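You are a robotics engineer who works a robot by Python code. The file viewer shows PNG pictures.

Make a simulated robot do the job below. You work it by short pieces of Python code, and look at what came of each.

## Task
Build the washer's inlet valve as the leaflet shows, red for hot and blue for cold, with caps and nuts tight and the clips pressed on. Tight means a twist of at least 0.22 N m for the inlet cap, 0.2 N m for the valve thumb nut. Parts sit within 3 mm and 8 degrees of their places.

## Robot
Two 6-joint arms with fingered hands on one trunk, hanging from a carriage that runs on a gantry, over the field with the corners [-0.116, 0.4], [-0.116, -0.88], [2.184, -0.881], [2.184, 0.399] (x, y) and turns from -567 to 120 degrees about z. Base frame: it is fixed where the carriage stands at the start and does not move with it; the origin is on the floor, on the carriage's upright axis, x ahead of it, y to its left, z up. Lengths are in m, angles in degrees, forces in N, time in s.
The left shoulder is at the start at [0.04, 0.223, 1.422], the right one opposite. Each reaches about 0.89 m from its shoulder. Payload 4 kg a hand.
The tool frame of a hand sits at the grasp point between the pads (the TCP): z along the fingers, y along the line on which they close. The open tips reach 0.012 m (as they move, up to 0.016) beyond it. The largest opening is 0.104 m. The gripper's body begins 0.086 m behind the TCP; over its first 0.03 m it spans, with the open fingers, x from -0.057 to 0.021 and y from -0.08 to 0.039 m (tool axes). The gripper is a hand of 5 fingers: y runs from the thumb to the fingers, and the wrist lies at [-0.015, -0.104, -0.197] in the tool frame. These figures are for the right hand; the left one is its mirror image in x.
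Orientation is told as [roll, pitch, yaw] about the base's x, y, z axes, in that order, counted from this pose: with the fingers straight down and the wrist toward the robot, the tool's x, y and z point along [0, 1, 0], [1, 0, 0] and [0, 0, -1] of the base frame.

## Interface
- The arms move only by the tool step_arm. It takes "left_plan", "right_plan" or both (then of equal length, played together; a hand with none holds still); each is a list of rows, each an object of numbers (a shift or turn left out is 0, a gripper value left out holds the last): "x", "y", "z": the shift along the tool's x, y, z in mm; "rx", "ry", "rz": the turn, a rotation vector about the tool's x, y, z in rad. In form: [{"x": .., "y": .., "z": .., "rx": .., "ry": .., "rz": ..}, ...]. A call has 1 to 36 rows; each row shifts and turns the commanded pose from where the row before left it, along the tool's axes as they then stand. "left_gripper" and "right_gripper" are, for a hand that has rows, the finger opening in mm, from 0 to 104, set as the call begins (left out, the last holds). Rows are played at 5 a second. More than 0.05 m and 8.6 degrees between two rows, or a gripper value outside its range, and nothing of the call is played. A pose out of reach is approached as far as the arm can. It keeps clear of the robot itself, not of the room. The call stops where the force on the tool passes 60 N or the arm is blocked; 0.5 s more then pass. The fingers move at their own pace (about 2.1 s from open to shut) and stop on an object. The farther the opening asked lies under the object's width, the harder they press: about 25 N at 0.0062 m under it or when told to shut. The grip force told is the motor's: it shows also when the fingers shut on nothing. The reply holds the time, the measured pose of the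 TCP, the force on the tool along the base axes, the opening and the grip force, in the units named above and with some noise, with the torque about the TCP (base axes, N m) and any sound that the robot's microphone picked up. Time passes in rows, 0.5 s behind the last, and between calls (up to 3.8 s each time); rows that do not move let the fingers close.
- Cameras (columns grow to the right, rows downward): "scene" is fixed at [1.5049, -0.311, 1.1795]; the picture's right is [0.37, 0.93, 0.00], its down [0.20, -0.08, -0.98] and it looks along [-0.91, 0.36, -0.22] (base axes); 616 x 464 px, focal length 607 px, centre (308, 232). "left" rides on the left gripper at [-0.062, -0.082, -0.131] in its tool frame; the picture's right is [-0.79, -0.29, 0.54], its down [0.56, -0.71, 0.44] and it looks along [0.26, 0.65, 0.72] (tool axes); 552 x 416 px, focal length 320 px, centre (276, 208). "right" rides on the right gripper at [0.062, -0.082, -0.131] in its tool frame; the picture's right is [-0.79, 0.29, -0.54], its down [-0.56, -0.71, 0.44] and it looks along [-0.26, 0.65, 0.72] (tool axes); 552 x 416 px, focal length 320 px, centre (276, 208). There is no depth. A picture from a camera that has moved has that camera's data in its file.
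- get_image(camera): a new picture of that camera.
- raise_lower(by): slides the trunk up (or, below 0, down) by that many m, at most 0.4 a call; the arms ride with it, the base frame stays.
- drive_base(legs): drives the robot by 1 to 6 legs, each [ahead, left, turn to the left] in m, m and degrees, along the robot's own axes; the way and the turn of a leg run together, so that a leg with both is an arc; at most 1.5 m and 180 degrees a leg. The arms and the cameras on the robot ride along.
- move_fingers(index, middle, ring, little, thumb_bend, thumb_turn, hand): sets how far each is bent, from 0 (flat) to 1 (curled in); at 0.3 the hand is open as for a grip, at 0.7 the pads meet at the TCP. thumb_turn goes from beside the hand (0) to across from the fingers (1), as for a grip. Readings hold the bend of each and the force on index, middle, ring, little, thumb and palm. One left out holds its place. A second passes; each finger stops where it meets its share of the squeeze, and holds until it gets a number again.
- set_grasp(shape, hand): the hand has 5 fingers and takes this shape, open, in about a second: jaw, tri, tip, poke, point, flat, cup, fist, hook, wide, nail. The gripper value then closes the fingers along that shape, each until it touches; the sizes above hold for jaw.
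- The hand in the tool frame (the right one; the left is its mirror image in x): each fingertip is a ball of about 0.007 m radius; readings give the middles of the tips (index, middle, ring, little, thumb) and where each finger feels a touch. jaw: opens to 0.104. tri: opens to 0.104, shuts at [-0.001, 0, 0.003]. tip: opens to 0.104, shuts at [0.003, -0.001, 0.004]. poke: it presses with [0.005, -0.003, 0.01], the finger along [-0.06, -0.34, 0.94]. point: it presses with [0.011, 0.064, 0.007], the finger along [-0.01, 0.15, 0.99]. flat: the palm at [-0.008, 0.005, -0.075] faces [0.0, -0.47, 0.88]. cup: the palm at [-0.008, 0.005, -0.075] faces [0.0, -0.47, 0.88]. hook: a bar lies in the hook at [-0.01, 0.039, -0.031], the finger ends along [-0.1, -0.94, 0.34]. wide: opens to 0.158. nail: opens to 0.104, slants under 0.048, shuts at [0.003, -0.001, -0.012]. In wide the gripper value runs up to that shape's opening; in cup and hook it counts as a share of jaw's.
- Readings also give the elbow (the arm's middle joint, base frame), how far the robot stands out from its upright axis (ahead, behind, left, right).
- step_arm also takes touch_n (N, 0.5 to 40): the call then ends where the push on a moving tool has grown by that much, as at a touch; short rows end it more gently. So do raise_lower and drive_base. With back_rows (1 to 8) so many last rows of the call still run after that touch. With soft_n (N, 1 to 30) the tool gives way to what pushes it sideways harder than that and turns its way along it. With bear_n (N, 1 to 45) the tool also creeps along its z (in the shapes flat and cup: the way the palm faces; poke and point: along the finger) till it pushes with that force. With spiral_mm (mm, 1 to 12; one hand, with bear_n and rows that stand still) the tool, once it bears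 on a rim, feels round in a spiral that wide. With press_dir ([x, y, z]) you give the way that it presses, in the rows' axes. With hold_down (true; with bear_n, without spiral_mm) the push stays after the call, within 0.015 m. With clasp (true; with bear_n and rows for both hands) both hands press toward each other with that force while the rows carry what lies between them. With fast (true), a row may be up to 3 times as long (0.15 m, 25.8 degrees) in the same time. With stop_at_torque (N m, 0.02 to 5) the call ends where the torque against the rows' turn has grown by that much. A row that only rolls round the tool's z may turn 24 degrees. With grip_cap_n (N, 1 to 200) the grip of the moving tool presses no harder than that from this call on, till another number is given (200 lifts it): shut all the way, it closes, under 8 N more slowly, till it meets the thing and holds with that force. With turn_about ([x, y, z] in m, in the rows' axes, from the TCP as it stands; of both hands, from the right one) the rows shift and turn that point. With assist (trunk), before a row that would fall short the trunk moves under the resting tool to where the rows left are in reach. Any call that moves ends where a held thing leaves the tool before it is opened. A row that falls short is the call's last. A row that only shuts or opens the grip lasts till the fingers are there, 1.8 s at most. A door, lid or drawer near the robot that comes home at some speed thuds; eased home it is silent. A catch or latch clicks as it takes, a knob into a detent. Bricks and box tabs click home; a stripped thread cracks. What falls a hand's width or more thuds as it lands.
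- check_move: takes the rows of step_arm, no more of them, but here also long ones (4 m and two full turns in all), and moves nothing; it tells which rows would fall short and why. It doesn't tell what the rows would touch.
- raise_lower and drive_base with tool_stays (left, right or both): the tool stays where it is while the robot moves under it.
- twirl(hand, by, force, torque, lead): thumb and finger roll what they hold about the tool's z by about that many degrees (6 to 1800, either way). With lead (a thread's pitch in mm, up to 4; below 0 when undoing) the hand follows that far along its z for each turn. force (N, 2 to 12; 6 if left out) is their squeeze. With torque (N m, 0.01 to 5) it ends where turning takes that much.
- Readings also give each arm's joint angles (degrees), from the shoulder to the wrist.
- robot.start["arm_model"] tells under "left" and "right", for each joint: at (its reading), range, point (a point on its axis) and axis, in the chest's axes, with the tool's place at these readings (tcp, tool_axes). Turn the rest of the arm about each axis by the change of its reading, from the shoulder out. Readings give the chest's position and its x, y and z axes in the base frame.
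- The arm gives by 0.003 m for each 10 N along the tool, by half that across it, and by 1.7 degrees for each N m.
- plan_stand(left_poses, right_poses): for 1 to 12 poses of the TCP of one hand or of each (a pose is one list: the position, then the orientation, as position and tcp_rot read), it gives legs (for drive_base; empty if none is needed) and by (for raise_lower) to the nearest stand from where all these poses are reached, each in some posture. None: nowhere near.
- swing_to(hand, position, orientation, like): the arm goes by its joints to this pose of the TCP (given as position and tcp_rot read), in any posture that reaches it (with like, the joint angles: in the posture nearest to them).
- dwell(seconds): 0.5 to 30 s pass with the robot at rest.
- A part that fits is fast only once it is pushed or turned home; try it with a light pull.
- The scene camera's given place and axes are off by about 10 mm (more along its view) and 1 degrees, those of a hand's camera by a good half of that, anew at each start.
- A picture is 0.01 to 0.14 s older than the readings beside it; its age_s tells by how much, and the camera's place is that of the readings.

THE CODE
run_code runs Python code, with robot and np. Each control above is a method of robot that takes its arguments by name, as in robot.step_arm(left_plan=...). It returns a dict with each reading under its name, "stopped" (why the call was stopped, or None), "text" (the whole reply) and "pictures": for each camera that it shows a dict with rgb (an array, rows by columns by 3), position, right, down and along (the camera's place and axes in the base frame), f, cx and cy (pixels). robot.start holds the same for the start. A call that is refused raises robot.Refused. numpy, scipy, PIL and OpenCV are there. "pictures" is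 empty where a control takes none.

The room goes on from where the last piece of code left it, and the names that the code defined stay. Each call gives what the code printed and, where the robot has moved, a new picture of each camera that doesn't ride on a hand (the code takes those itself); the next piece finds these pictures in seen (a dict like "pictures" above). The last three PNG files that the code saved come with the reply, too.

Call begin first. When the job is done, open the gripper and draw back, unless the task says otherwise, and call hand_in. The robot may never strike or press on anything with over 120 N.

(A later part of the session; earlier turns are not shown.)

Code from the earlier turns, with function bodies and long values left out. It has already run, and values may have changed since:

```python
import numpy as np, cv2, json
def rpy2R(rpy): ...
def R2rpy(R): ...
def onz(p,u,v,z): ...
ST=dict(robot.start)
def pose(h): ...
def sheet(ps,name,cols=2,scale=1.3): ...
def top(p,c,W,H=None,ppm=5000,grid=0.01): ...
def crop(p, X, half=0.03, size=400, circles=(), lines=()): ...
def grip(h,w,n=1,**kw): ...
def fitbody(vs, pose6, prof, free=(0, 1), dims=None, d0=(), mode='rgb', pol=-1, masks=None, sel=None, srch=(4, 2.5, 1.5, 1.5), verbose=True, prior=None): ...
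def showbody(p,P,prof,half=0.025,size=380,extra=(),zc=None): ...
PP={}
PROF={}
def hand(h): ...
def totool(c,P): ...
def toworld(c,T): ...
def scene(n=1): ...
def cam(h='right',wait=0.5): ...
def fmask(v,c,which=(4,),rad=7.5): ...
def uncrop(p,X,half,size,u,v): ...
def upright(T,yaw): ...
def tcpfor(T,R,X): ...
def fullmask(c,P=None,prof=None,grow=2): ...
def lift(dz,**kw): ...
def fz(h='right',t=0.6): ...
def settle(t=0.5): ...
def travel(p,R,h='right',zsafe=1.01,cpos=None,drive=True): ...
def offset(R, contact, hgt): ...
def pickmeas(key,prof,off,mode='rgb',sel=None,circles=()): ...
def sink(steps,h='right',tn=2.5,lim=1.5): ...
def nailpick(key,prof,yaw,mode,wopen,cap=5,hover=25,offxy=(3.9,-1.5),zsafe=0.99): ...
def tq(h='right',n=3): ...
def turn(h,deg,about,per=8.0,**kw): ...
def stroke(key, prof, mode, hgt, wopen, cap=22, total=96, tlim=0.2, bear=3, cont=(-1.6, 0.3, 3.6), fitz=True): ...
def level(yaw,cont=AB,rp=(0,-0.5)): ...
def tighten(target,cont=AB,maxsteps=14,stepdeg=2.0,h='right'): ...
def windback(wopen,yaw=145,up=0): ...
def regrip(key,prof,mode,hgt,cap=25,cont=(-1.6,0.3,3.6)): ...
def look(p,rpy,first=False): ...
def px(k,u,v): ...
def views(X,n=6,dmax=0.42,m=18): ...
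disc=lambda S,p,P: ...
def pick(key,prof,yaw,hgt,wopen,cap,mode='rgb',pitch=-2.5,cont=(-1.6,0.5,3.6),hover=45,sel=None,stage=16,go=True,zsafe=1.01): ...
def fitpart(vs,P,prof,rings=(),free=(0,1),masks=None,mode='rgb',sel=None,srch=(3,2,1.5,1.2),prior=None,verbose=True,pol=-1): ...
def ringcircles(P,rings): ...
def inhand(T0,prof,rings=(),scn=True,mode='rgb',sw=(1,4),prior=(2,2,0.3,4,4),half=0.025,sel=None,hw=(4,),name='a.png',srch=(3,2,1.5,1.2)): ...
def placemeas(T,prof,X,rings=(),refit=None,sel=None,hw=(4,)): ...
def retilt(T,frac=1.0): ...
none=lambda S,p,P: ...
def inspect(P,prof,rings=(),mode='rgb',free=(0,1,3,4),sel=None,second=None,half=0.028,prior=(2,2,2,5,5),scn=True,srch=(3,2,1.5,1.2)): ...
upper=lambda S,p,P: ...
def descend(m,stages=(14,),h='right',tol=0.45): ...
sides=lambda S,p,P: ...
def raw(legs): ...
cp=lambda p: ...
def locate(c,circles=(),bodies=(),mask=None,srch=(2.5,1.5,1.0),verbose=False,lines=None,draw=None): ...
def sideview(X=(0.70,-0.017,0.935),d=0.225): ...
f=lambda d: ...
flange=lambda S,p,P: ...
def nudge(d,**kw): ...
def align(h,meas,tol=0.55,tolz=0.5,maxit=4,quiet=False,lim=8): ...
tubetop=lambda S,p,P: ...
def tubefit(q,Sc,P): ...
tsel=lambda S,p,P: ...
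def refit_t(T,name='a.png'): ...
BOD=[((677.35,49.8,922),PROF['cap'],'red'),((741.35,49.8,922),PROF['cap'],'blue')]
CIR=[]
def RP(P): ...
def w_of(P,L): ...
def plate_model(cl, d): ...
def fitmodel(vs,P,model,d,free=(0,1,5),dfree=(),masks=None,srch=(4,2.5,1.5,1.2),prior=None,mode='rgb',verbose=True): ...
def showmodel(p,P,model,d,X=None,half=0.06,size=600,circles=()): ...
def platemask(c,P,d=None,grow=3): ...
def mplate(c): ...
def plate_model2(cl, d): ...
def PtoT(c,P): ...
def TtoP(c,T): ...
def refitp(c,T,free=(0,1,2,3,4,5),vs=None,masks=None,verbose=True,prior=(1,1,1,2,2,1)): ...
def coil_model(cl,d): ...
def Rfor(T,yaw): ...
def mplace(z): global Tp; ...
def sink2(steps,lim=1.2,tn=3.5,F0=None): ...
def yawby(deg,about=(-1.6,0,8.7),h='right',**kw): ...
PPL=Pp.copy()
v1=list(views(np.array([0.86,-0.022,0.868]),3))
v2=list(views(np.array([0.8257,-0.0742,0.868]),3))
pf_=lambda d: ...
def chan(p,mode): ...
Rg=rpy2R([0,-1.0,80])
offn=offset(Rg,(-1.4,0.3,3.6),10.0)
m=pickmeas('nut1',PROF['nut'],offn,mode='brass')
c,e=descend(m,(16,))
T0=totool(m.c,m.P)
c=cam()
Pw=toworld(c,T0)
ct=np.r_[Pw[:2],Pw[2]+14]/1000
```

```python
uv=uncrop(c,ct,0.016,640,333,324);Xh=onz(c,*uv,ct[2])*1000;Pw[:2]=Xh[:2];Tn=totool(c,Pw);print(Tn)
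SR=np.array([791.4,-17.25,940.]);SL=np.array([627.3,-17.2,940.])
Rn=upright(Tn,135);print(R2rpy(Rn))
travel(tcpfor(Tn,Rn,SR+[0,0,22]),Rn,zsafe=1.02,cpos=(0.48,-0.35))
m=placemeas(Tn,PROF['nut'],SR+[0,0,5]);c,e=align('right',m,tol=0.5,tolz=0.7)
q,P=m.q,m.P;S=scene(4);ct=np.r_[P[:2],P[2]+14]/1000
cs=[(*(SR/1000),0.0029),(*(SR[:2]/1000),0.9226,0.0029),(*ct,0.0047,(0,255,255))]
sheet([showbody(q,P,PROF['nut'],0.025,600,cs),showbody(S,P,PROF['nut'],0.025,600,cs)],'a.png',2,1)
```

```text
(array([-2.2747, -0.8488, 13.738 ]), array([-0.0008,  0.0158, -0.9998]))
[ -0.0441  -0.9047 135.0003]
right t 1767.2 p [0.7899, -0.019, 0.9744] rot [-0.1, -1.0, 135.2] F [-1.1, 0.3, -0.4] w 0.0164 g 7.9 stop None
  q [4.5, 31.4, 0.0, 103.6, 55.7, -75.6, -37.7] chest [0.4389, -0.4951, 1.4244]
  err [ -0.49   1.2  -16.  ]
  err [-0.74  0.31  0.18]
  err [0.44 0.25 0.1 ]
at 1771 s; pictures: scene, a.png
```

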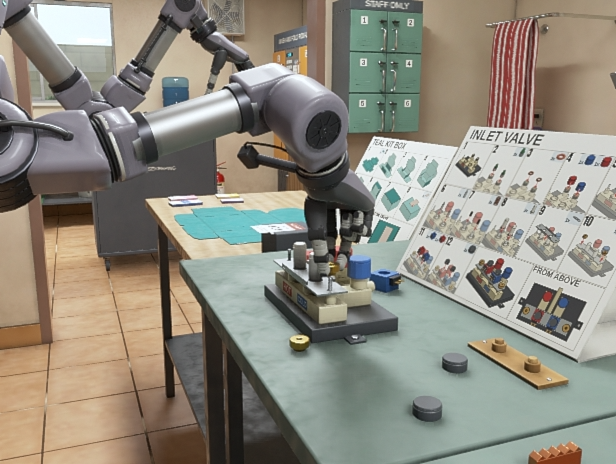

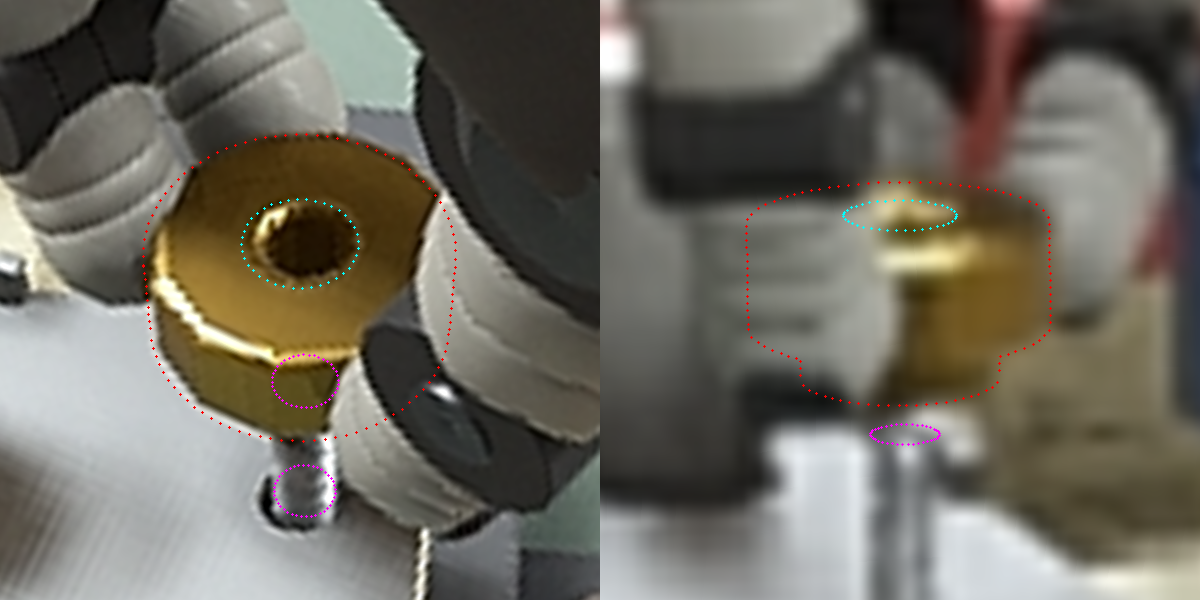

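```python
F0=fz('right',1.0);print(F0)
ok=sink2([-3,-1.5,-1.5,-1.5,-1.5,-1.5,-1.5,-1.5,-1.5,-1.5,-1.5],F0=F0,lim=1.5)
c=cam();e=m(c);q,P=m.q,m.P;print(P);S=scene(4);ct=np.r_[P[:2],P[2]+14]/1000
cs=[(*(SR/1000),0.0029),(*(SR[:2]/1000),0.9226,0.0029),(*ct,0.0047,(0,255,255))]
sheet([showbody(q,P,PROF['nut'],0.025,600,cs),showbody(S,P,PROF['nut'],0.025,600,cs)],'a.png',2,1)
```

```text
[-0.08  0.12 -0.55]
-3 None [0.7904, -0.0177, 0.9553] [ 0.21 -0.54  0.33] [5.4, 2.5, 0.0, 0.0, 7.4, 0.1] [0.01, 0.02, 0.0]
-1.5 None [0.7892, -0.0188, 0.9549] [ 0.27 -0.35 -0.23] [5.4, 1.8, 0.1, 0.0, 6.6, 0.0] [0.02, 0.01, 0.01]
-1.5 None [0.7886, -0.018, 0.9526] [ 0.14 -0.26 -0.09] [5.4, 2.2, 0.0, 0.0, 7.0, 0.0] [0.01, 0.02, -0.01]
-1.5 None [0.7895, -0.0179, 0.9513] [0.68 0.37 0.36] [5.2, 2.3, 0.0, 0.0, 7.1, 0.0] [0.01, 0.0, -0.03]
-1.5 None [0.7896, -0.0177, 0.9496] [-0.09 -0.02  0.2 ] [5.2, 2.4, 0.0, 0.0, 7.2, 0.0] [-0.02, 0.0, -0.02]
-1.5 None [0.7884, -0.0179, 0.9488] [ 0.4  -0.14 -0.09] [5.1, 2.3, 0.0, 0.0, 7.1, 0.1] [0.02, -0.01, 0.01]
-1.5 None [0.7892, -0.0185, 0.9481] [-0.2   0.12 -0.19] [5.7, 1.8, 0.0, 0.0, 6.7, 0.0] [-0.01, 0.02, -0.01]
-1.5 None [0.7877, -0.0185, 0.9451] [ 0.   -0.36 -0.11] [5.5, 1.8, 0.1, 0.0, 6.8, 0.0] [0.03, -0.01, 0.03]
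-1.5 None [0.7888, -0.0185, 0.9439] [-0.14 -0.25  0.35] [5.5, 1.8, 0.1, 0.0, 6.8, 0.0] [-0.02, 0.01, 0.04]
-1.5 None [0.7892, -0.0177, 0.9427] [ 0.14 -0.14 -0.17] [5.5, 1.8, 0.1, 0.1, 6.8, 0.0] [0.0, 0.01, -0.03]
-1.5 None [0.7884, -0.0188, 0.9413] [-0.44  0.67 -0.83] [5.8, 1.9, 0.1, 0.0, 6.6, 0.0] [-0.01, -0.02, 0.02]
[790.6604 -17.1909 926.8248   0.       0.    ]
at 1787 s; pictures: scene, a.png
```

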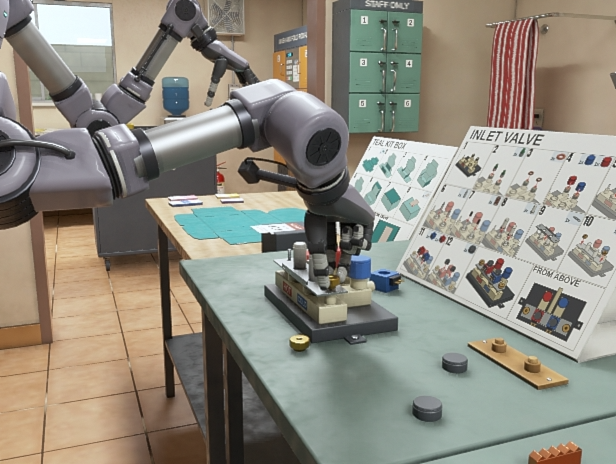

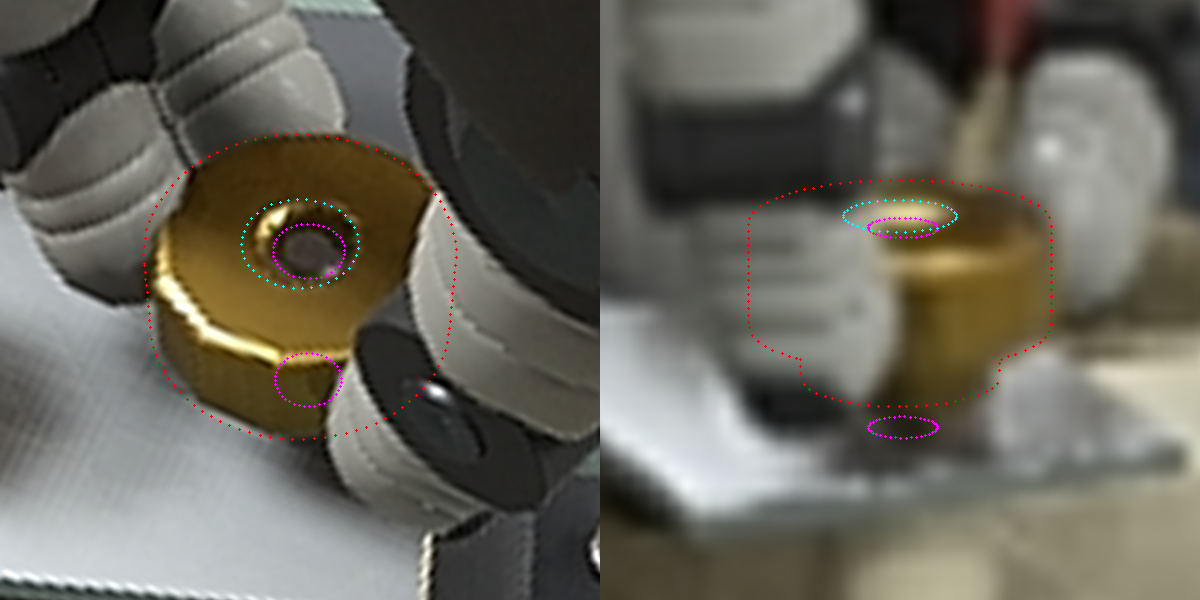

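```python
ok=sink2([-0.8]*7,F0=F0,lim=1.5)
c=cam();e=m(c);q,P=m.q,m.P;print(P,ST['right_tcp_rot']);S=scene(4);ct=np.r_[P[:2],P[2]+14]/1000
cs=[(*(SR/1000),0.0029),(*(SR[:2]/1000),0.9226,0.0029),(*ct,0.0047,(0,255,255))]
sheet([showbody(q,P,PROF['nut'],0.025,600,cs),showbody(S,P,PROF['nut'],0.025,600,cs)],'a.png',2,1)
```

```text
-0.8 None [0.7884, -0.0188, 0.9412] [ 0.11 -0.09  0.34] [5.7, 1.8, 0.1, 0.1, 7.0, 0.1] [-0.01, 0.0, 0.0]
-0.8 None [0.7881, -0.0185, 0.9395] [-0.98 -0.11  3.34] [6.4, 2.1, 0.0, 0.0, 7.4, 0.0] [0.03, -0.03, 0.0]
[790.7762 -17.043  926.1199   0.1775  -0.0165] [-0.1, -1.0, 135.2]
at 1790 s; pictures: scene, a.png
```

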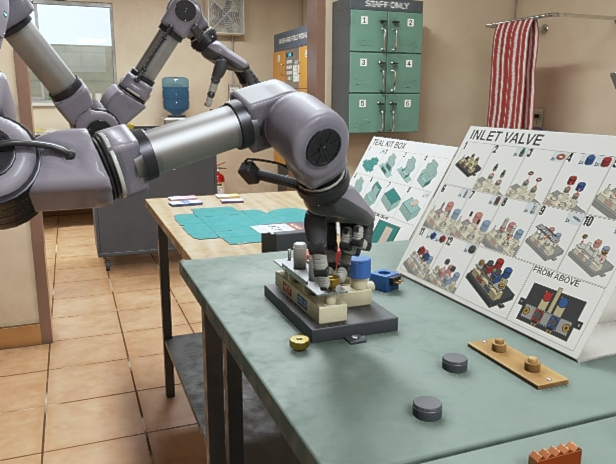

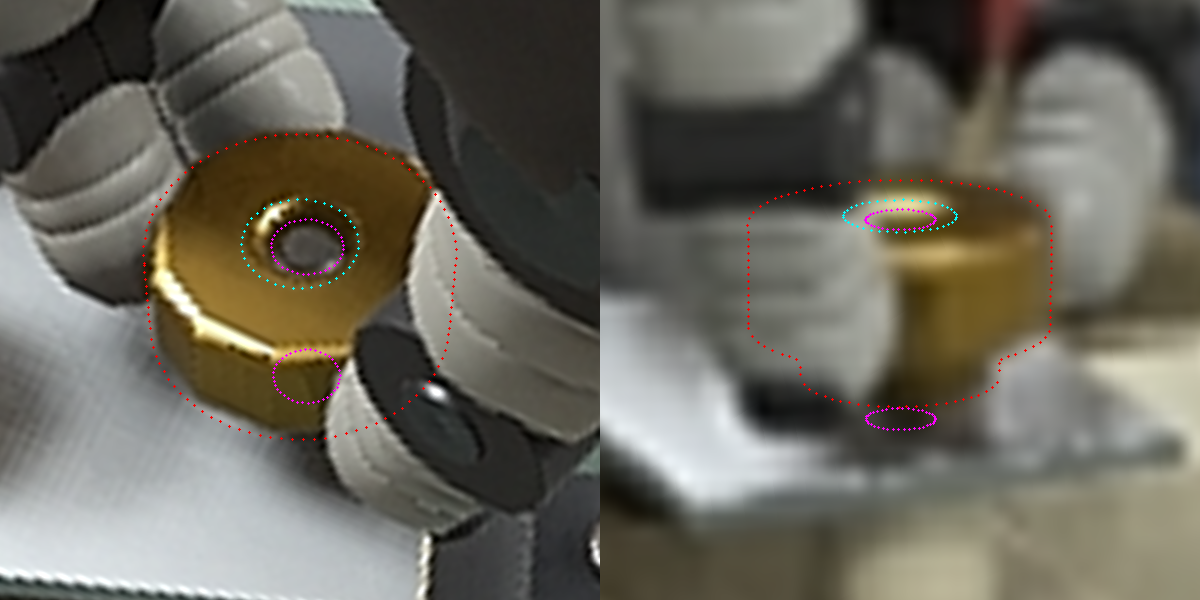

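```python
CN=np.array([-2.3,-0.8,3.6])
grip('right',0,2,grip_cap_n=12)
for i in range(2):
    r=turn('right',46,CN,bear_n=3,stop_at_torque=0.15)
    if r['stopped']: break
c=cam();q=locate(c,CIR,BOD,mask=platemask(c,PPL));S=scene(4);P=toworld(q,Tn);print(P)
sheet([showbody(q,P,PROF['nut'],0.035,600),showbody(S,P,PROF['nut'],0.035,600)],'a.png',2,1)
```

```text
turned 46.0 rot [-0.1, -0.8, 89.2] axis [790.9 -16.8 935.8] F [-0.9, 1.0, 3.2] M [0.0, -0.02, 0.01] ff [8.2, 4.4, 0.1, 0.0, 11.0, 0.1] stop None []
turned 45.9 rot [0.2, -1.2, 43.3] axis [791.9 -17.5 936.2] F [0.1, 0.6, 2.6] M [0.0, -0.01, 0.0] ff [8.1, 4.2, 0.1, 0.0, 10.9, 0.1] stop None []
[791.0644 -16.289  926.       1.0579  -0.3172]
at 1794 s; pictures: scene, a.png
```

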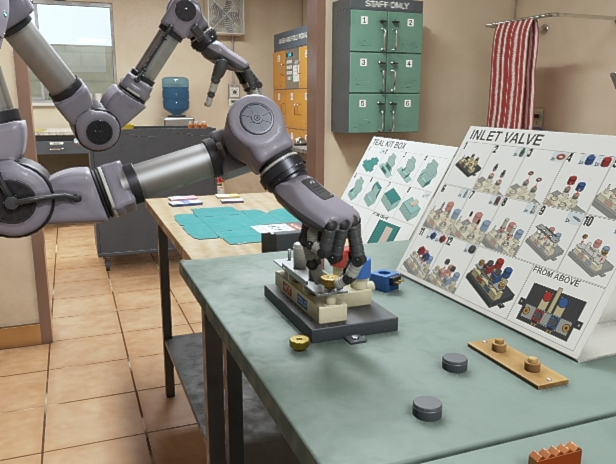

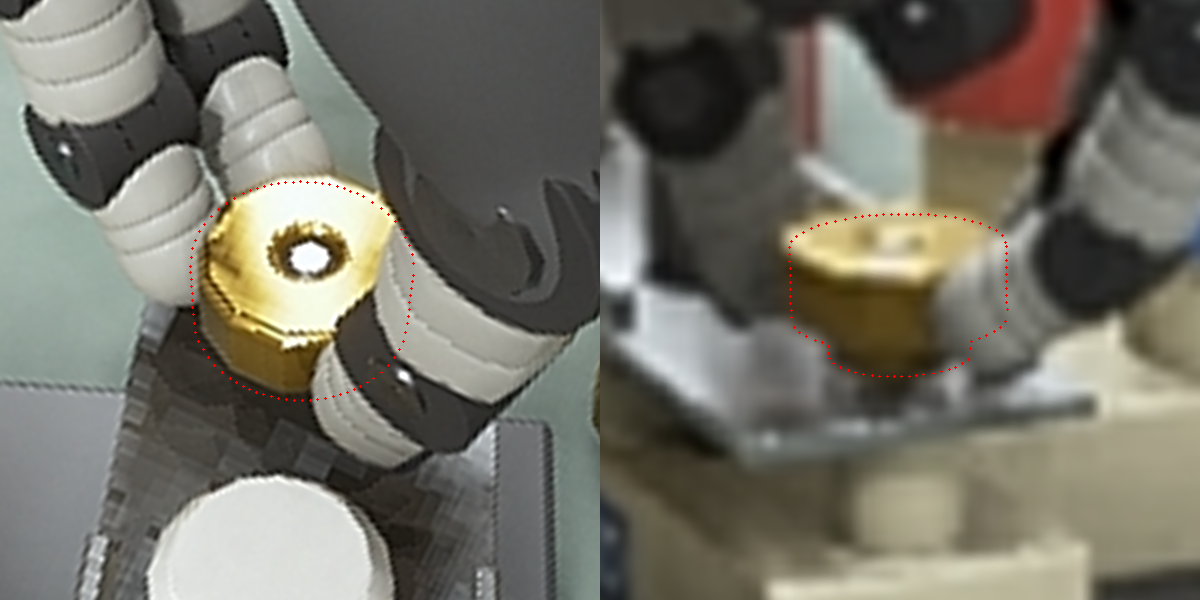

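```python
def nstroke(key,y0=135,total=92,cap=14,tlim=0.14,hgt=10.4,wopen=33,cont=np.array([-1.9,-0.4,3.6])):
    grip('right',wopen,3);level(y0,cont=cont,rp=(0,-1.0))
    off=offset(pose('right')[1],cont,hgt)
    def m(c):
        q=locate(c,CIR,BOD,mask=platemask(c,PPL)&fullmask(c,PP[key],PROF['nut']));m.q=q
        return PP[key][:3]-(q['pf']*1000+q['Rf']@off)
    c,e=align('right',m,tol=0.6,tolz=0.9,maxit=3,quiet=True)
    P=fitbody([m.q],PP[key],PROF['nut'],mode='brass',masks=fmask(m.q,m.q,(0,1,4)),free=(2,),verbose=False);print('align',np.round(e,2),'z fit',round(P[2],2),'z model',round(PP[key][2],2))
    nstroke.q=m.q
    r=grip('right',0,4,grip_cap_n=cap);print('  grip',r['right_finger forces'],r['right_ft_force'])
    for i in range(2):
        r=turn('right',total/2,cont,bear_n=3,stop_at_torque=tlim)
        if r['stopped'] or r['right_wrist_torque'][2]>tlim*0.7: return True
    return False
PP['nut1']=np.array([791.4,-17.25,925.9,0,0]);ims=[]
for i in range(3):
    t=nstroke('nut1');ims.append(showbody(nstroke.q,PP['nut1'],PROF['nut'],0.025,450))
    if t: break
sheet(ims,'a.png',3,1)
```

```text
align [0.11 0.35 0.11] z fit 926.7 z model 925.9
  grip [6.0, 7.2, 0.0, 0.0, 13.0, 0.0] [-1.0, -0.2, -0.2]
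turned 46.2 rot [0.5, -1.2, 88.5] axis [789.7 -17.8 936.7] F [-1.5, -1.7, 2.7] M [0.0, -0.03, 0.01] ff [6.5, 7.6, 0.1, 0.0, 14.6, 0.0] stop None []
turned 46.0 rot [0.4, -1.3, 42.5] axis [790.4 -17.3 936.2] F [-3.1, -0.2, 3.1] M [0.0, 0.0, 0.04] ff [6.5, 7.2, 0.0, 0.0, 14.8, 0.0] stop None []
align [0.42 0.02 0.31] z fit 926.44 z model 925.9
  grip [6.1, 6.5, 0.1, 0.0, 13.2, 0.0] [-0.2, -1.4, -0.1]
turned 46.0 rot [0.0, -1.0, 88.9] axis [791.5 -17.2 935.8] F [-0.7, -1.6, 2.6] M [-0.03, 0.0, 0.01] ff [6.1, 6.3, 0.0, 0.1, 13.8, 0.0] stop None []
turned 45.9 rot [0.0, -1.1, 43.0] axis [789.2 -17.7 936.2] F [-0.5, -0.7, 3.0] M [-0.01, -0.01, 0.03] ff [6.3, 8.2, 0.1, 0.1, 13.8, 0.0] stop None []
align [-0.29 -0.31  0.2 ] z fit 926.21 z model 925.9
  grip [4.0, 5.2, 0.0, 0.0, 8.0, 0.0] [-0.9, -0.2, 0.6]
turned 45.9 rot [0.1, -0.6, 89.1] axis [791.2 -16.6 935.5] F [-0.2, -0.8, 1.9] M [0.01, 0.0, 0.0] ff [5.3, 7.5, 0.0, 0.0, 13.1, 0.0] stop None []
turned 45.9 rot [0.5, -0.5, 43.2] axis [791.7 -16.5 934.8] F [-0.5, -0.9, 2.2] M [-0.05, 0.0, 0.05] ff [4.9, 8.0, 0.0, 0.0, 13.2, 0.0] stop None []
at 1833 s; pictures: scene, a.png
```

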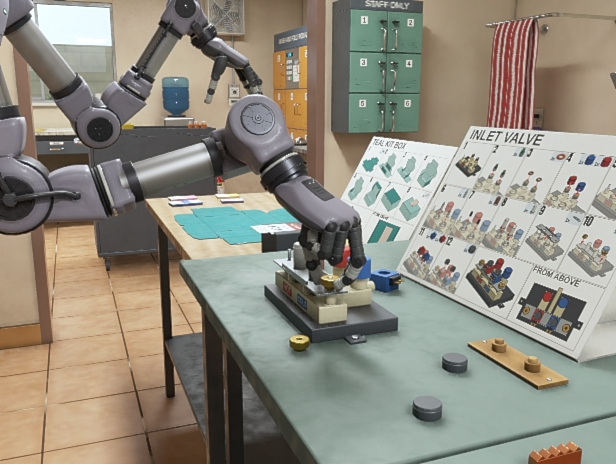

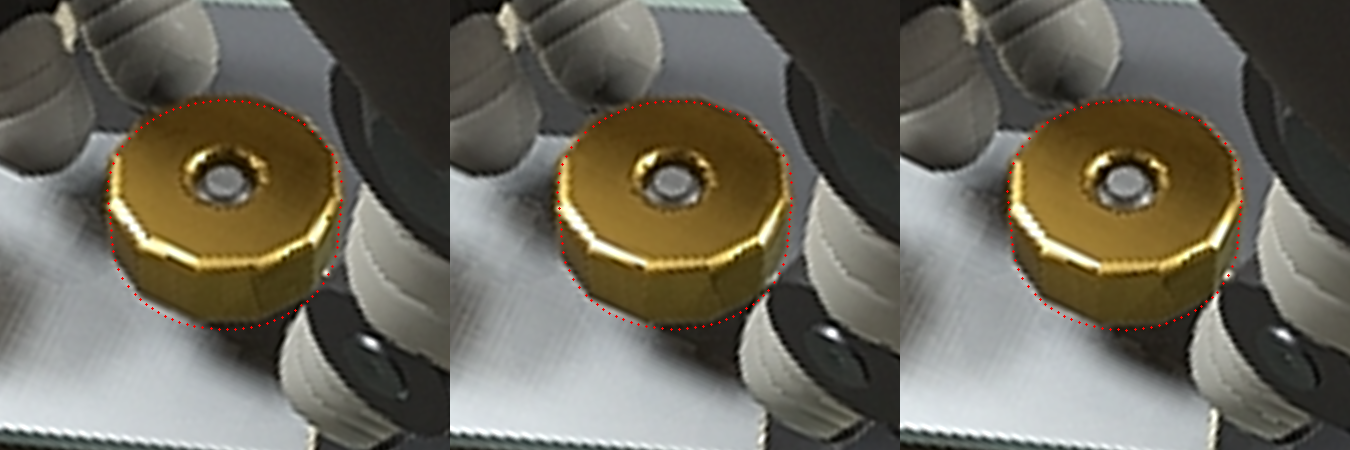

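```python
PP['nut1'][2]=925.4;ims=[];ns1=4
for i in range(7):
    t=nstroke('nut1');ims.append(showbody(nstroke.q,PP['nut1'],PROF['nut'],0.025,400));ns1+=1
    PP['nut1'][2]=max(922.7,PP['nut1'][2]-0.255)
    if t: break
print(t,ns1);sheet(ims,'a.png',4,1)
```

```text
align [ 0.34 -0.25  0.39] z fit 925.98 z model 925.4
  grip [7.0, 6.4, 0.0, 0.1, 12.5, 0.0] [-0.8, 0.1, -0.3]
turned 46.1 rot [-0.2, -0.8, 88.8] axis [791.7 -16.3 935.1] F [-1.2, -1.0, 1.7] M [0.02, 0.02, 0.02] ff [7.4, 6.9, 0.1, 0.1, 13.7, 0.0] stop None []
turned 46.1 rot [0.0, -0.9, 42.7] axis [791.7 -15.2 934.2] F [-0.1, 0.0, 2.3] M [-0.01, -0.01, 0.06] ff [6.9, 7.5, 0.0, 0.1, 13.4, 0.1] stop None []
align [-0.49 -0.27  0.37] z fit 925.79 z model 925.14
  grip [7.9, 6.5, 0.0, 0.0, 13.2, 0.0] [-2.4, -0.3, 0.2]
turned 46.0 rot [0.0, -1.3, 88.7] axis [790.7 -17.2 934.5] F [-2.4, -0.3, 0.9] M [0.0, 0.0, -0.03] ff [8.5, 6.6, 0.1, 0.0, 15.1, 0.1] stop None []
turned 46.0 rot [-0.1, -1.2, 42.7] axis [792.3 -16.7 934.2] F [-0.5, -1.1, 3.3] M [-0.02, 0.03, 0.02] ff [8.1, 6.6, 0.0, 0.0, 14.6, 0.1] stop None []
align [-0.43 -0.54 -0.18] z fit 925.5 z model 924.89
  grip [9.4, 5.5, 0.0, 0.0, 14.4, 0.1] [-1.3, 0.6, 0.6]
turned 46.3 rot [0.1, -1.3, 88.7] axis [791.1 -16.8 934.2] F [-2.9, -1.0, 0.9] M [-0.04, 0.02, 0.0] ff [9.2, 6.4, 0.0, 0.0, 14.8, 0.0] stop None []
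turned 45.6 rot [0.1, -1.3, 43.1] axis [792.  -16.  933.8] F [-1.5, -0.7, 1.3] M [-0.01, 0.05, 0.04] ff [8.3, 6.1, 0.1, 0.0, 14.5, 0.0] stop None []
align [-0.05  0.52 -0.2 ] z fit 925.39 z model 924.64
  grip [4.2, 4.8, 0.1, 0.0, 7.9, 0.0] [-1.1, 0.3, -0.5]
turned 46.1 rot [0.1, -0.7, 88.4] axis [789.6 -17.8 934.4] F [-1.7, 0.6, 2.2] M [0.04, -0.01, -0.03] ff [6.6, 7.4, 0.0, 0.0, 12.8, 0.0] stop None []
turned 45.8 rot [0.2, -1.0, 42.6] axis [791.  -17.6 934.1] F [-2.5, 0.8, 1.6] M [0.02, 0.01, 0.05] ff [6.2, 6.6, 0.0, 0.0, 13.4, 0.0] stop None []
align [ 0.2  -0.32 -0.24] z fit 924.88 z model 924.38
  grip [4.2, 5.0, 0.0, 0.0, 8.5, 0.0] [-0.3, -0.7, -0.6]
turned 45.9 rot [-0.1, -0.9, 88.7] axis [790.2 -17.  935. ] F [-1.9, -0.3, 2.1] M [-0.01, 0.0, 0.04] ff [5.5, 6.8, 0.1, 0.1, 12.3, 0.1] stop None []
turned 46.1 rot [0.0, -1.2, 42.6] axis [789.4 -16.1 935.1] F [-0.8, -0.5, 2.8] M [-0.02, 0.02, 0.01] ff [5.3, 7.2, 0.1, 0.0, 12.2, 0.0] stop None []
align [ 0.12 -0.24  0.02] z fit 924.65 z model 924.12
  grip [4.4, 3.8, 0.1, 0.0, 8.0, 0.0] [-0.9, -1.2, -0.5]
turned 46.0 rot [-0.1, -0.9, 88.8] axis [790.1 -17.5 933.7] F [-1.8, -0.7, 2.4] M [-0.03, 0.0, 0.05] ff [6.1, 6.7, 0.1, 0.1, 12.7, 0.1] stop None []
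turned 45.9 rot [0.3, -1.0, 42.9] axis [790.4 -17.8 933.8] F [-0.3, 0.1, 3.3] M [0.0, 0.0, 0.04] ff [5.5, 6.6, 0.0, 0.1, 12.1, 0.0] stop None []
align [-0.25 -0.48 -0.14] z fit 924.37 z model 923.87
  grip [6.0, 6.0, 0.0, 0.1, 11.9, 0.0] [-0.4, -1.1, -0.3]
turned 46.1 rot [0.3, -0.7, 89.2] axis [791.6 -17.6 934.8] F [-1.1, -1.5, 2.3] M [0.01, -0.04, 0.04] ff [6.2, 6.9, 0.1, 0.0, 14.0, 0.0] stop None []
turned 46.1 rot [0.1, -1.0, 43.1] axis [791.3 -17.2 934.6] F [-1.3, -1.5, 2.2] M [-0.02, -0.01, -0.02] ff [5.9, 7.2, 0.1, 0.1, 13.6, 0.1] stop None []
False 11
at 1924 s; pictures: scene, a.png
```

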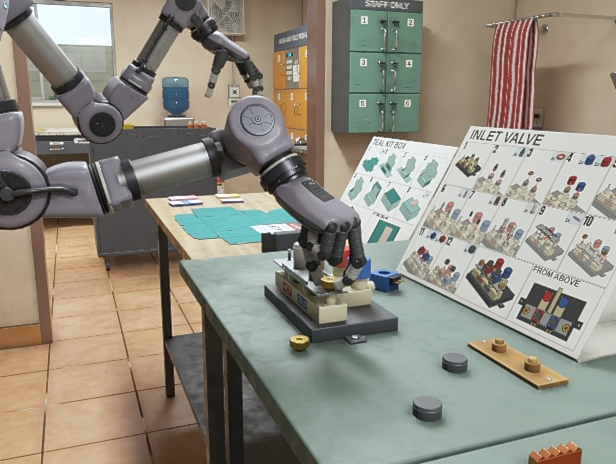

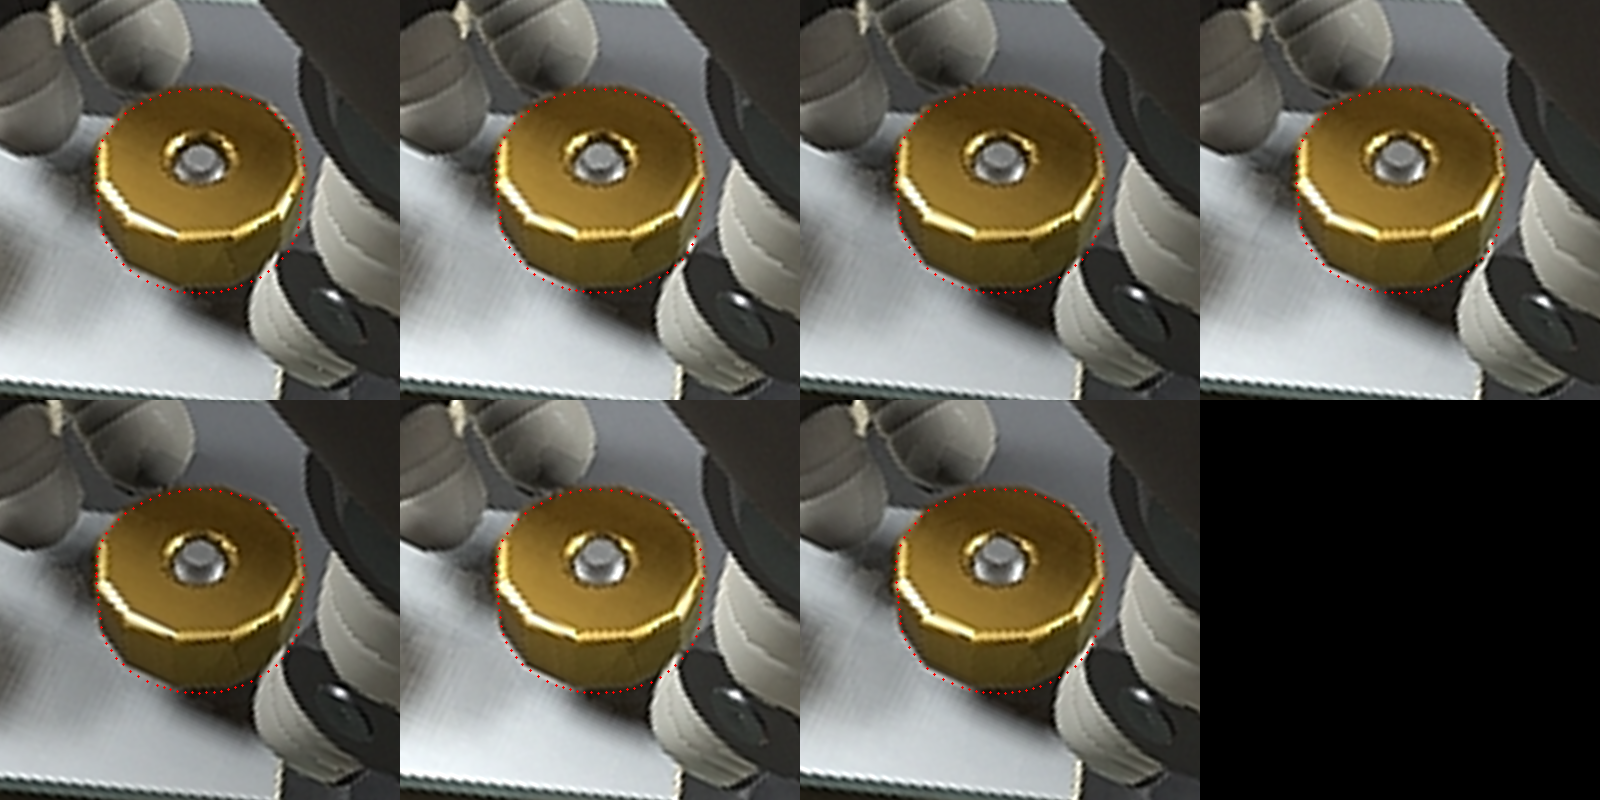

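```python
ims=[]
for i in range(6):
    t=nstroke('nut1',cap=20);ims.append(showbody(nstroke.q,PP['nut1'],PROF['nut'],0.025,400));ns1+=1
    PP['nut1'][2]=max(922.9,PP['nut1'][2]-0.255)
    if t: break
print(t,ns1,tq(),ST['right_tcp_rot']);hand('right');c=cam();S=scene(4)
sheet(ims+[showbody(c,PP['nut1'],PROF['nut'],0.025,400),showbody(S,PP['nut1'],PROF['nut'],0.025,400)],'a.png',4,1)
```

```text
align [ 0.02  0.4  -0.55] z fit 924.16 z model 923.62
  grip [5.0, 6.8, 0.0, 0.1, 12.4, 0.0] [0.3, -1.5, -1.0]
turned 45.8 rot [-0.1, -0.9, 89.2] axis [790.1 -17.  933.3] F [-1.4, -1.1, 3.8] M [-0.01, -0.01, 0.01] ff [8.1, 10.1, 0.0, 0.0, 18.2, 0.0] stop None []
turned 45.9 rot [0.0, -1.2, 43.3] axis [791.7 -17.8 933.3] F [-3.1, -0.2, 1.5] M [0.0, 0.02, 0.0] ff [8.2, 10.3, 0.1, 0.1, 18.4, 0.0] stop None []
align [-0.02 -0.06 -0.01] z fit 923.96 z model 923.36
  grip [5.3, 7.2, 0.1, 0.0, 12.7, 0.0] [-0.2, -0.6, -0.1]
turned 45.7 rot [0.4, -1.5, 88.9] axis [790.4 -18.  933.8] F [-2.3, -1.6, 2.8] M [-0.01, -0.01, 0.01] ff [7.7, 10.4, 0.0, 0.1, 19.6, 0.0] stop None []
turned 46.1 rot [0.1, -1.8, 42.8] axis [790.  -16.2 934.3] F [-1.7, -0.9, 2.7] M [-0.03, 0.0, 0.04] ff [8.0, 10.5, 0.1, 0.1, 18.5, 0.0] stop None []
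align [-0.04  0.4  -0.27] z fit 923.83 z model 923.1
  grip [6.0, 6.9, 0.0, 0.1, 14.2, 0.1] [-0.1, -2.0, -0.6]
turned 46.0 rot [0.1, -1.2, 89.1] axis [790.8 -16.9 932.1] F [-2.6, -2.7, 2.8] M [-0.03, 0.0, 0.04] ff [8.4, 9.8, 0.0, 0.1, 20.3, 0.1] stop None []
turned 46.0 rot [0.1, -1.3, 43.1] axis [790.9 -17.2 932.7] F [-2.8, -0.5, 2.5] M [-0.02, 0.04, 0.02] ff [8.7, 10.4, 0.0, 0.1, 20.2, 0.0] stop None []
align [-0.21 -0.32 -0.  ] z fit 923.26 z model 922.9
  grip [8.2, 8.7, 0.0, 0.0, 17.3, 0.1] [-0.3, -2.2, 0.0]
turned 46.0 rot [-0.2, -1.2, 88.8] axis [790.5 -16.9 933.9] F [0.0, -2.8, 2.6] M [-0.01, -0.03, -0.01] ff [8.3, 8.6, 0.0, 0.0, 19.4, 0.0] stop None []
turned 45.8 rot [0.2, -0.9, 43.0] axis [790.2 -17.5 932. ] F [-4.7, -2.9, 2.1] M [-0.01, -0.02, 0.03] ff [7.9, 9.3, 0.0, 0.1, 21.3, 0.0] stop None []
align [-0.26  0.22  0.38] z fit 923.17 z model 922.9
  grip [5.7, 6.6, 0.1, 0.0, 12.8, 0.0] [-0.1, -0.9, 1.0]
turned 46.2 rot [0.1, -0.9, 89.0] axis [791.  -16.4 931.2] F [-1.1, -4.5, 2.1] M [0.04, -0.01, 0.03] ff [7.3, 9.9, 0.0, 0.1, 19.8, 0.1] stop None []
turned 46.1 rot [-0.1, -1.0, 42.9] axis [790.8 -17.1 932.6] F [-2.1, -3.3, 1.9] M [-0.02, 0.0, 0.0] ff [6.8, 10.4, 0.0, 0.1, 19.9, 0.0] stop None []
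align [-0.36  0.05 -0.02] z fit 922.97 z model 922.9
  grip [8.8, 9.2, 0.0, 0.1, 19.3, 0.0] [0.2, -2.5, 0.6]
turned 46.1 rot [0.3, -1.2, 89.4] axis [789.9 -17.3 932.2] F [-3.1, -2.8, 2.7] M [-0.03, -0.01, 0.07] ff [9.2, 10.2, 0.1, 0.0, 21.1, 0.0] stop None []
turned 46.0 rot [0.2, -1.2, 43.4] axis [790.5 -17.1 931.7] F [-3.0, -2.0, 2.4] M [-0.05, 0.01, 0.09] ff [9.6, 9.6, 0.0, 0.0, 20.4, 0.0] stop None []
False 17 [-0.0333  0.0367  0.09  ] [0.1, -1.1, 43.3]
right w 0.0142 g 20.0 ff [8.8, 8.5, 0.0, 0.0, 19.7, 0.1] tips [[8.0, 13.0, 4.3], [-9.9, 15.9, 3.4], [1.3, -16.8, 3.6]] F [-2.7, -3.9, 3.5] stop None ['right_touch: [[0.0045, 0.0101, 0.0034], [-0.0094, 0.0108, 0.0032], -, -, [-0.0005, -0.0123, 0.0029]]']
at 2002 s; pictures: scene, a.png
```

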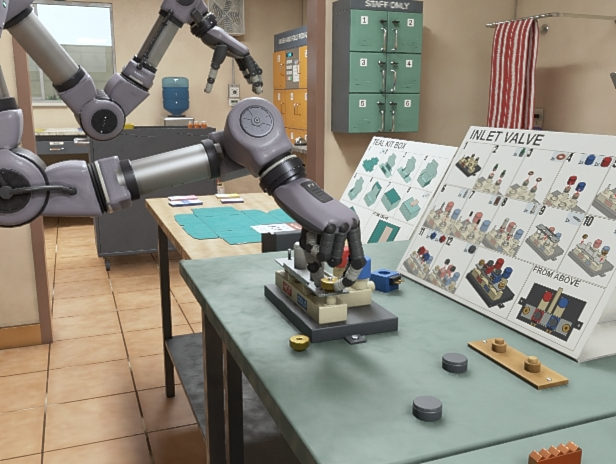

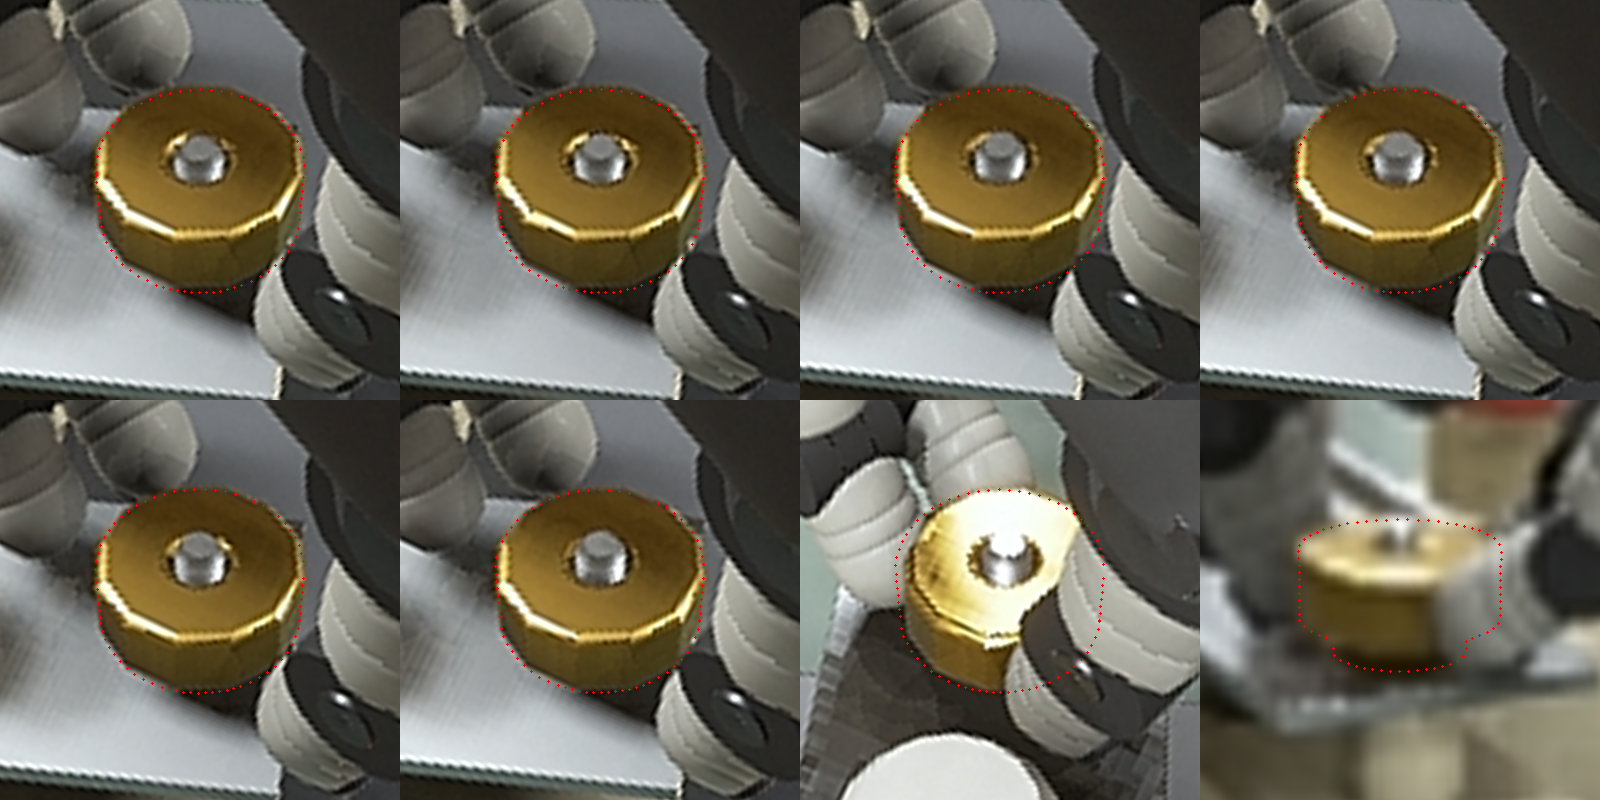

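```python
def nregrip(key,y0=135,cap=25,hgt=10.3,wopen=33,cont=np.array([-1.9,-0.4,3.6])):
    grip('right',wopen,3);level(y0,cont=cont,rp=(0,-1.0))
    off=offset(pose('right')[1],cont,hgt)
    def m(c):
        q=locate(c,CIR,BOD,mask=platemask(c,PPL)&fullmask(c,PP[key],PROF['nut']));m.q=q
        return PP[key][:3]-(q['pf']*1000+q['Rf']@off)
    c,e=align('right',m,tol=0.6,tolz=0.7,maxit=3,quiet=True)
    P=fitbody([m.q],PP[key],PROF['nut'],mode='brass',masks=fmask(m.q,m.q,(0,1,4)),free=(2,),verbose=False);print('align',np.round(e,2),'z fit',round(P[2],2))
    nregrip.q=m.q;M0=tq(n=4)
    r=grip('right',0,8,grip_cap_n=cap);print('  grip',r['right_finger forces'],r['right_ft_force'],'M free',M0,'M grip',tq())
PP['nut1'][2]=922.5
nregrip('nut1')
CN=np.array([-1.9,-0.4,3.6])
t=tighten(0.29,cont=CN,maxsteps=14,stepdeg=5.0);print(t)
```

```text
align [ 0.5  -0.27  0.07] z fit 922.77
  grip [10.3, 11.2, 0.1, 0.0, 22.4, 0.1] [-0.1, -2.2, 0.2] M free [ 0.      0.     -0.0075] M grip [ 0.    0.   -0.01]
130.2 Mz 0.058 F [-1.38 -3.46  0.84] ff [10.7, 11.7, 0.0, 0.0, 23.1, 0.1] []
125.5 Mz 0.122 F [-0.49 -3.22 -0.14] ff [11.5, 12.1, 0.0, 0.0, 23.8, 0.0] []
120.4 Mz 0.165 F [-1.09 -3.25  0.31] ff [12.3, 12.1, 0.0, 0.0, 23.5, 0.0] []
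115.6 Mz 0.187 F [-1.48 -2.59  0.66] ff [12.4, 12.2, 0.0, 0.1, 23.5, 0.0] []
110.4 Mz 0.123 F [-1.5  -1.96  0.45] ff [11.2, 12.5, 0.0, 0.0, 23.3, 0.0] []
105.3 Mz 0.11 F [-3.14 -1.99  0.23] ff [11.2, 12.9, 0.1, 0.0, 23.5, 0.0] []
100.2 Mz 0.113 F [-3.76 -1.79  0.01] ff [12.9, 13.1, 0.0, 0.0, 23.9, 0.0] []
95.3 Mz 0.174 F [-3.6  -1.76 -0.18] ff [14.0, 12.3, 0.1, 0.0, 23.3, 0.0] []
90.6 Mz 0.202 F [-1.4  -2.32  0.37] ff [12.2, 12.0, 0.0, 0.0, 22.4, 0.0] []
85.8 Mz 0.228 F [-3.18  0.38 -0.04] ff [13.4, 13.9, 0.0, 0.0, 22.5, 0.0] []
80.3 Mz 0.212 F [-3.51 -1.83  0.94] ff [14.2, 13.4, 0.0, 0.0, 24.1, 0.0] []
75.7 Mz 0.273 F [-4.24 -1.5   0.99] ff [16.5, 13.6, 0.1, 0.0, 25.1, 0.0] []
70.4 Mz 0.276 F [-4.44 -1.19  1.04] ff [18.1, 12.7, 0.1, 0.1, 24.6, 0.0] []
65.5 Mz 0.251 F [-3.94  0.23  0.23] ff [16.6, 12.6, 0.0, 0.1, 23.0, 0.0] []
False
at 2049 s; pictures: scene
```

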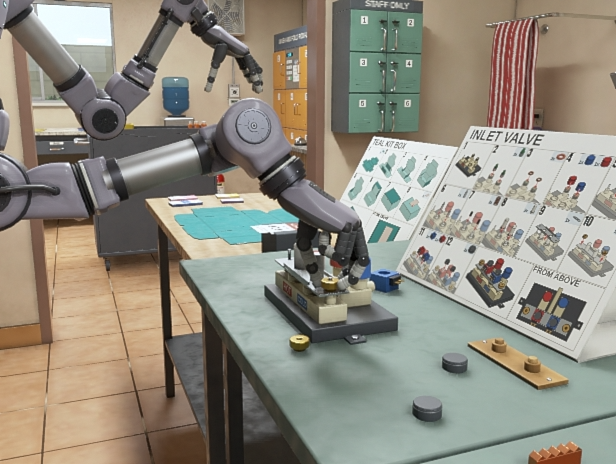

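```python
c1=cam();hand('right')
t=tighten(0.295,cont=CN,maxsteps=5,stepdeg=4.0);print(t,tq(n=6));hand('right')
c2=cam()
grip('right',33,4);c3=cam()
sheet([top(v,[0.7914,-0.01725,0.9362],0.04,ppm=12000,grid=0) for v in (nregrip.q,c1,c2,c3)],'a.png',4,1)
```

```text
right w 0.0149 g 24.9 ff [16.6, 12.6, 0.1, 0.0, 23.0, 0.1] tips [[7.0, 11.6, 4.0], [-9.7, 14.9, 3.7], [0.7, -17.2, 3.0]] F [-3.3, 0.4, -0.2] stop None ['right_touch: [[0.004, 0.0097, 0.0042], [-0.0067, 0.0124, 0.0031], -, -, [0.0009, -0.0133, 0.0035]]']
61.5 Mz 0.245 F [-5.57 -1.05  0.7 ] ff [17.3, 12.9, 0.1, 0.0, 25.5, 0.1] []
57.4 Mz 0.263 F [-5.03  5.17 -0.18] ff [0.0, 11.1, 0.1, 0.1, 0.1, 0.1] []
53.2 Mz 0.117 F [-2.02 11.95 -0.45] ff [0.0, 14.9, 0.1, 0.1, 0.1, 0.0] []
49.2 Mz 0.085 F [-3.53 10.63  0.26] ff [0.1, 15.0, 0.1, 0.0, 0.1, 0.1] []
45.1 Mz 0.077 F [-2.4  12.03 -0.13] ff [0.0, 14.8, 0.0, 0.0, 0.0, 0.0] []
False [ 0.04   -0.0067  0.0883]
right w 0.0037 g 25.4 ff [0.1, 14.8, 0.0, 0.1, 0.0, 0.1] tips [[6.7, 6.6, 4.2], [-10.0, 12.7, 5.7], [11.3, 1.1, -1.7]] F [-1.2, 12.4, -0.5] stop None ['right_touch: [-, [-0.0082, 0.0073, 0.0052], -, -, -]']
at 2067 s; pictures: scene, a.png
```

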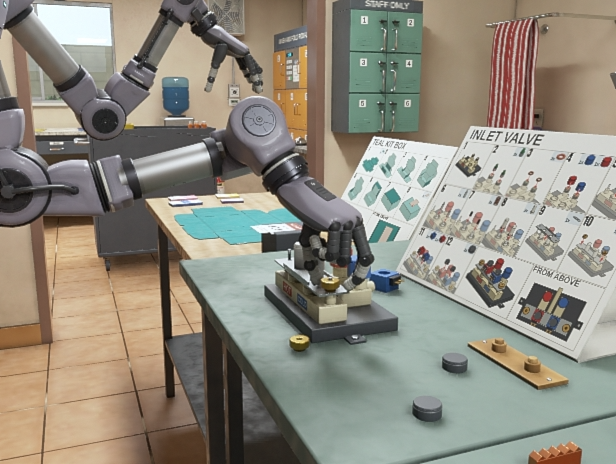

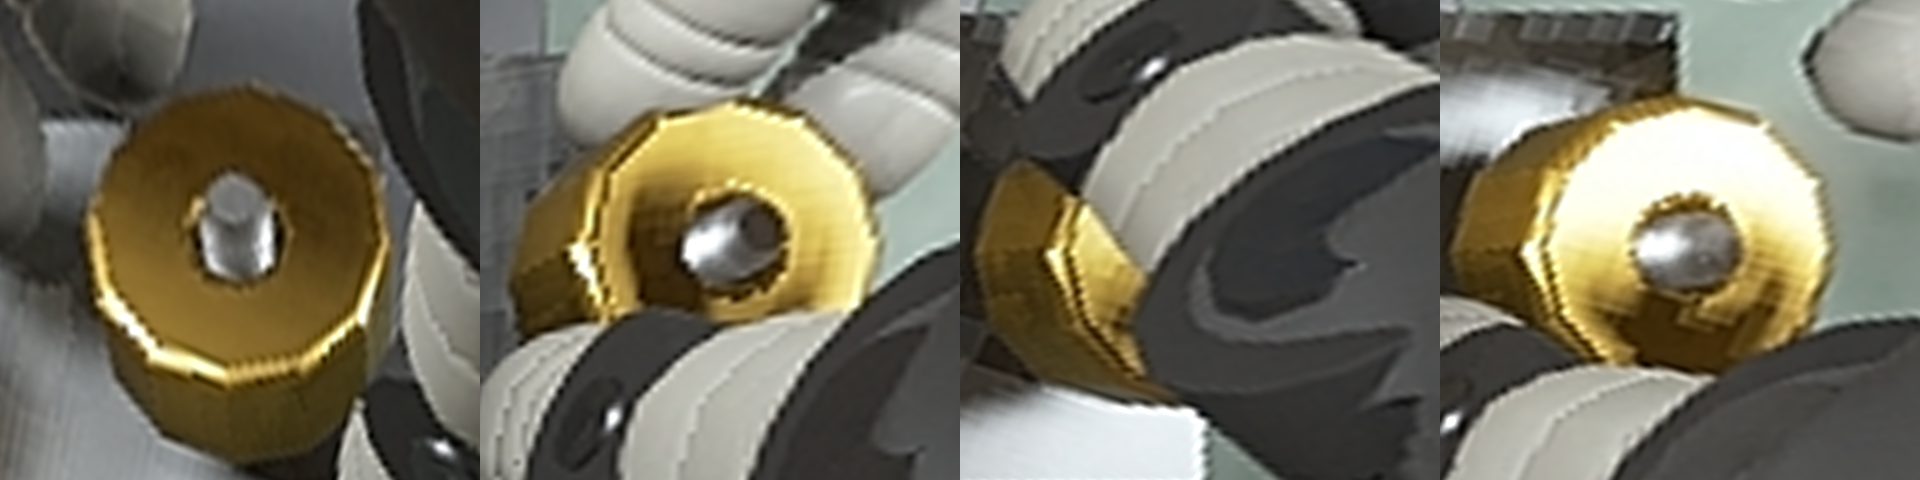

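```python
grip('right',36,3);lift(45,touch_n=4)
Rg=rpy2R([0,-1.0,55]);offn=offset(Rg,(-1.9,-0.3,3.6),10.0)
travel((PP['nut2'][:3]-Rg@offn+[0,0,110])/1000,Rg,zsafe=1.02,cpos=(0.48,-0.35))
m=pickmeas('nut2',PROF['nut'],offn,mode='brass');c=cam();e=m(c);print(e,m.P)
sheet([c['rgb'],top(v2[2],[0.825,-0.07,0.875],0.14,ppm=4000),showbody(m.c,m.P,PROF['nut'],0.03,552)],'a.png',3,1)
```

```text
right t 2078.1 p [0.8245, -0.0737, 0.9826] rot [-0.3, -0.9, 54.8] F [-0.3, 0.3, -0.3] w 0.0351 g 0.1 stop None
  q [2.3, 3.7, 0.0, 106.9, -18.0, -78.1, 34.7] chest [0.473, -0.5466, 1.4257]
[   1.1166   -0.0975 -109.273 ] [826.8506 -74.5291 860.       0.       0.    ]
at 2079 s; pictures: scene, a.png
```

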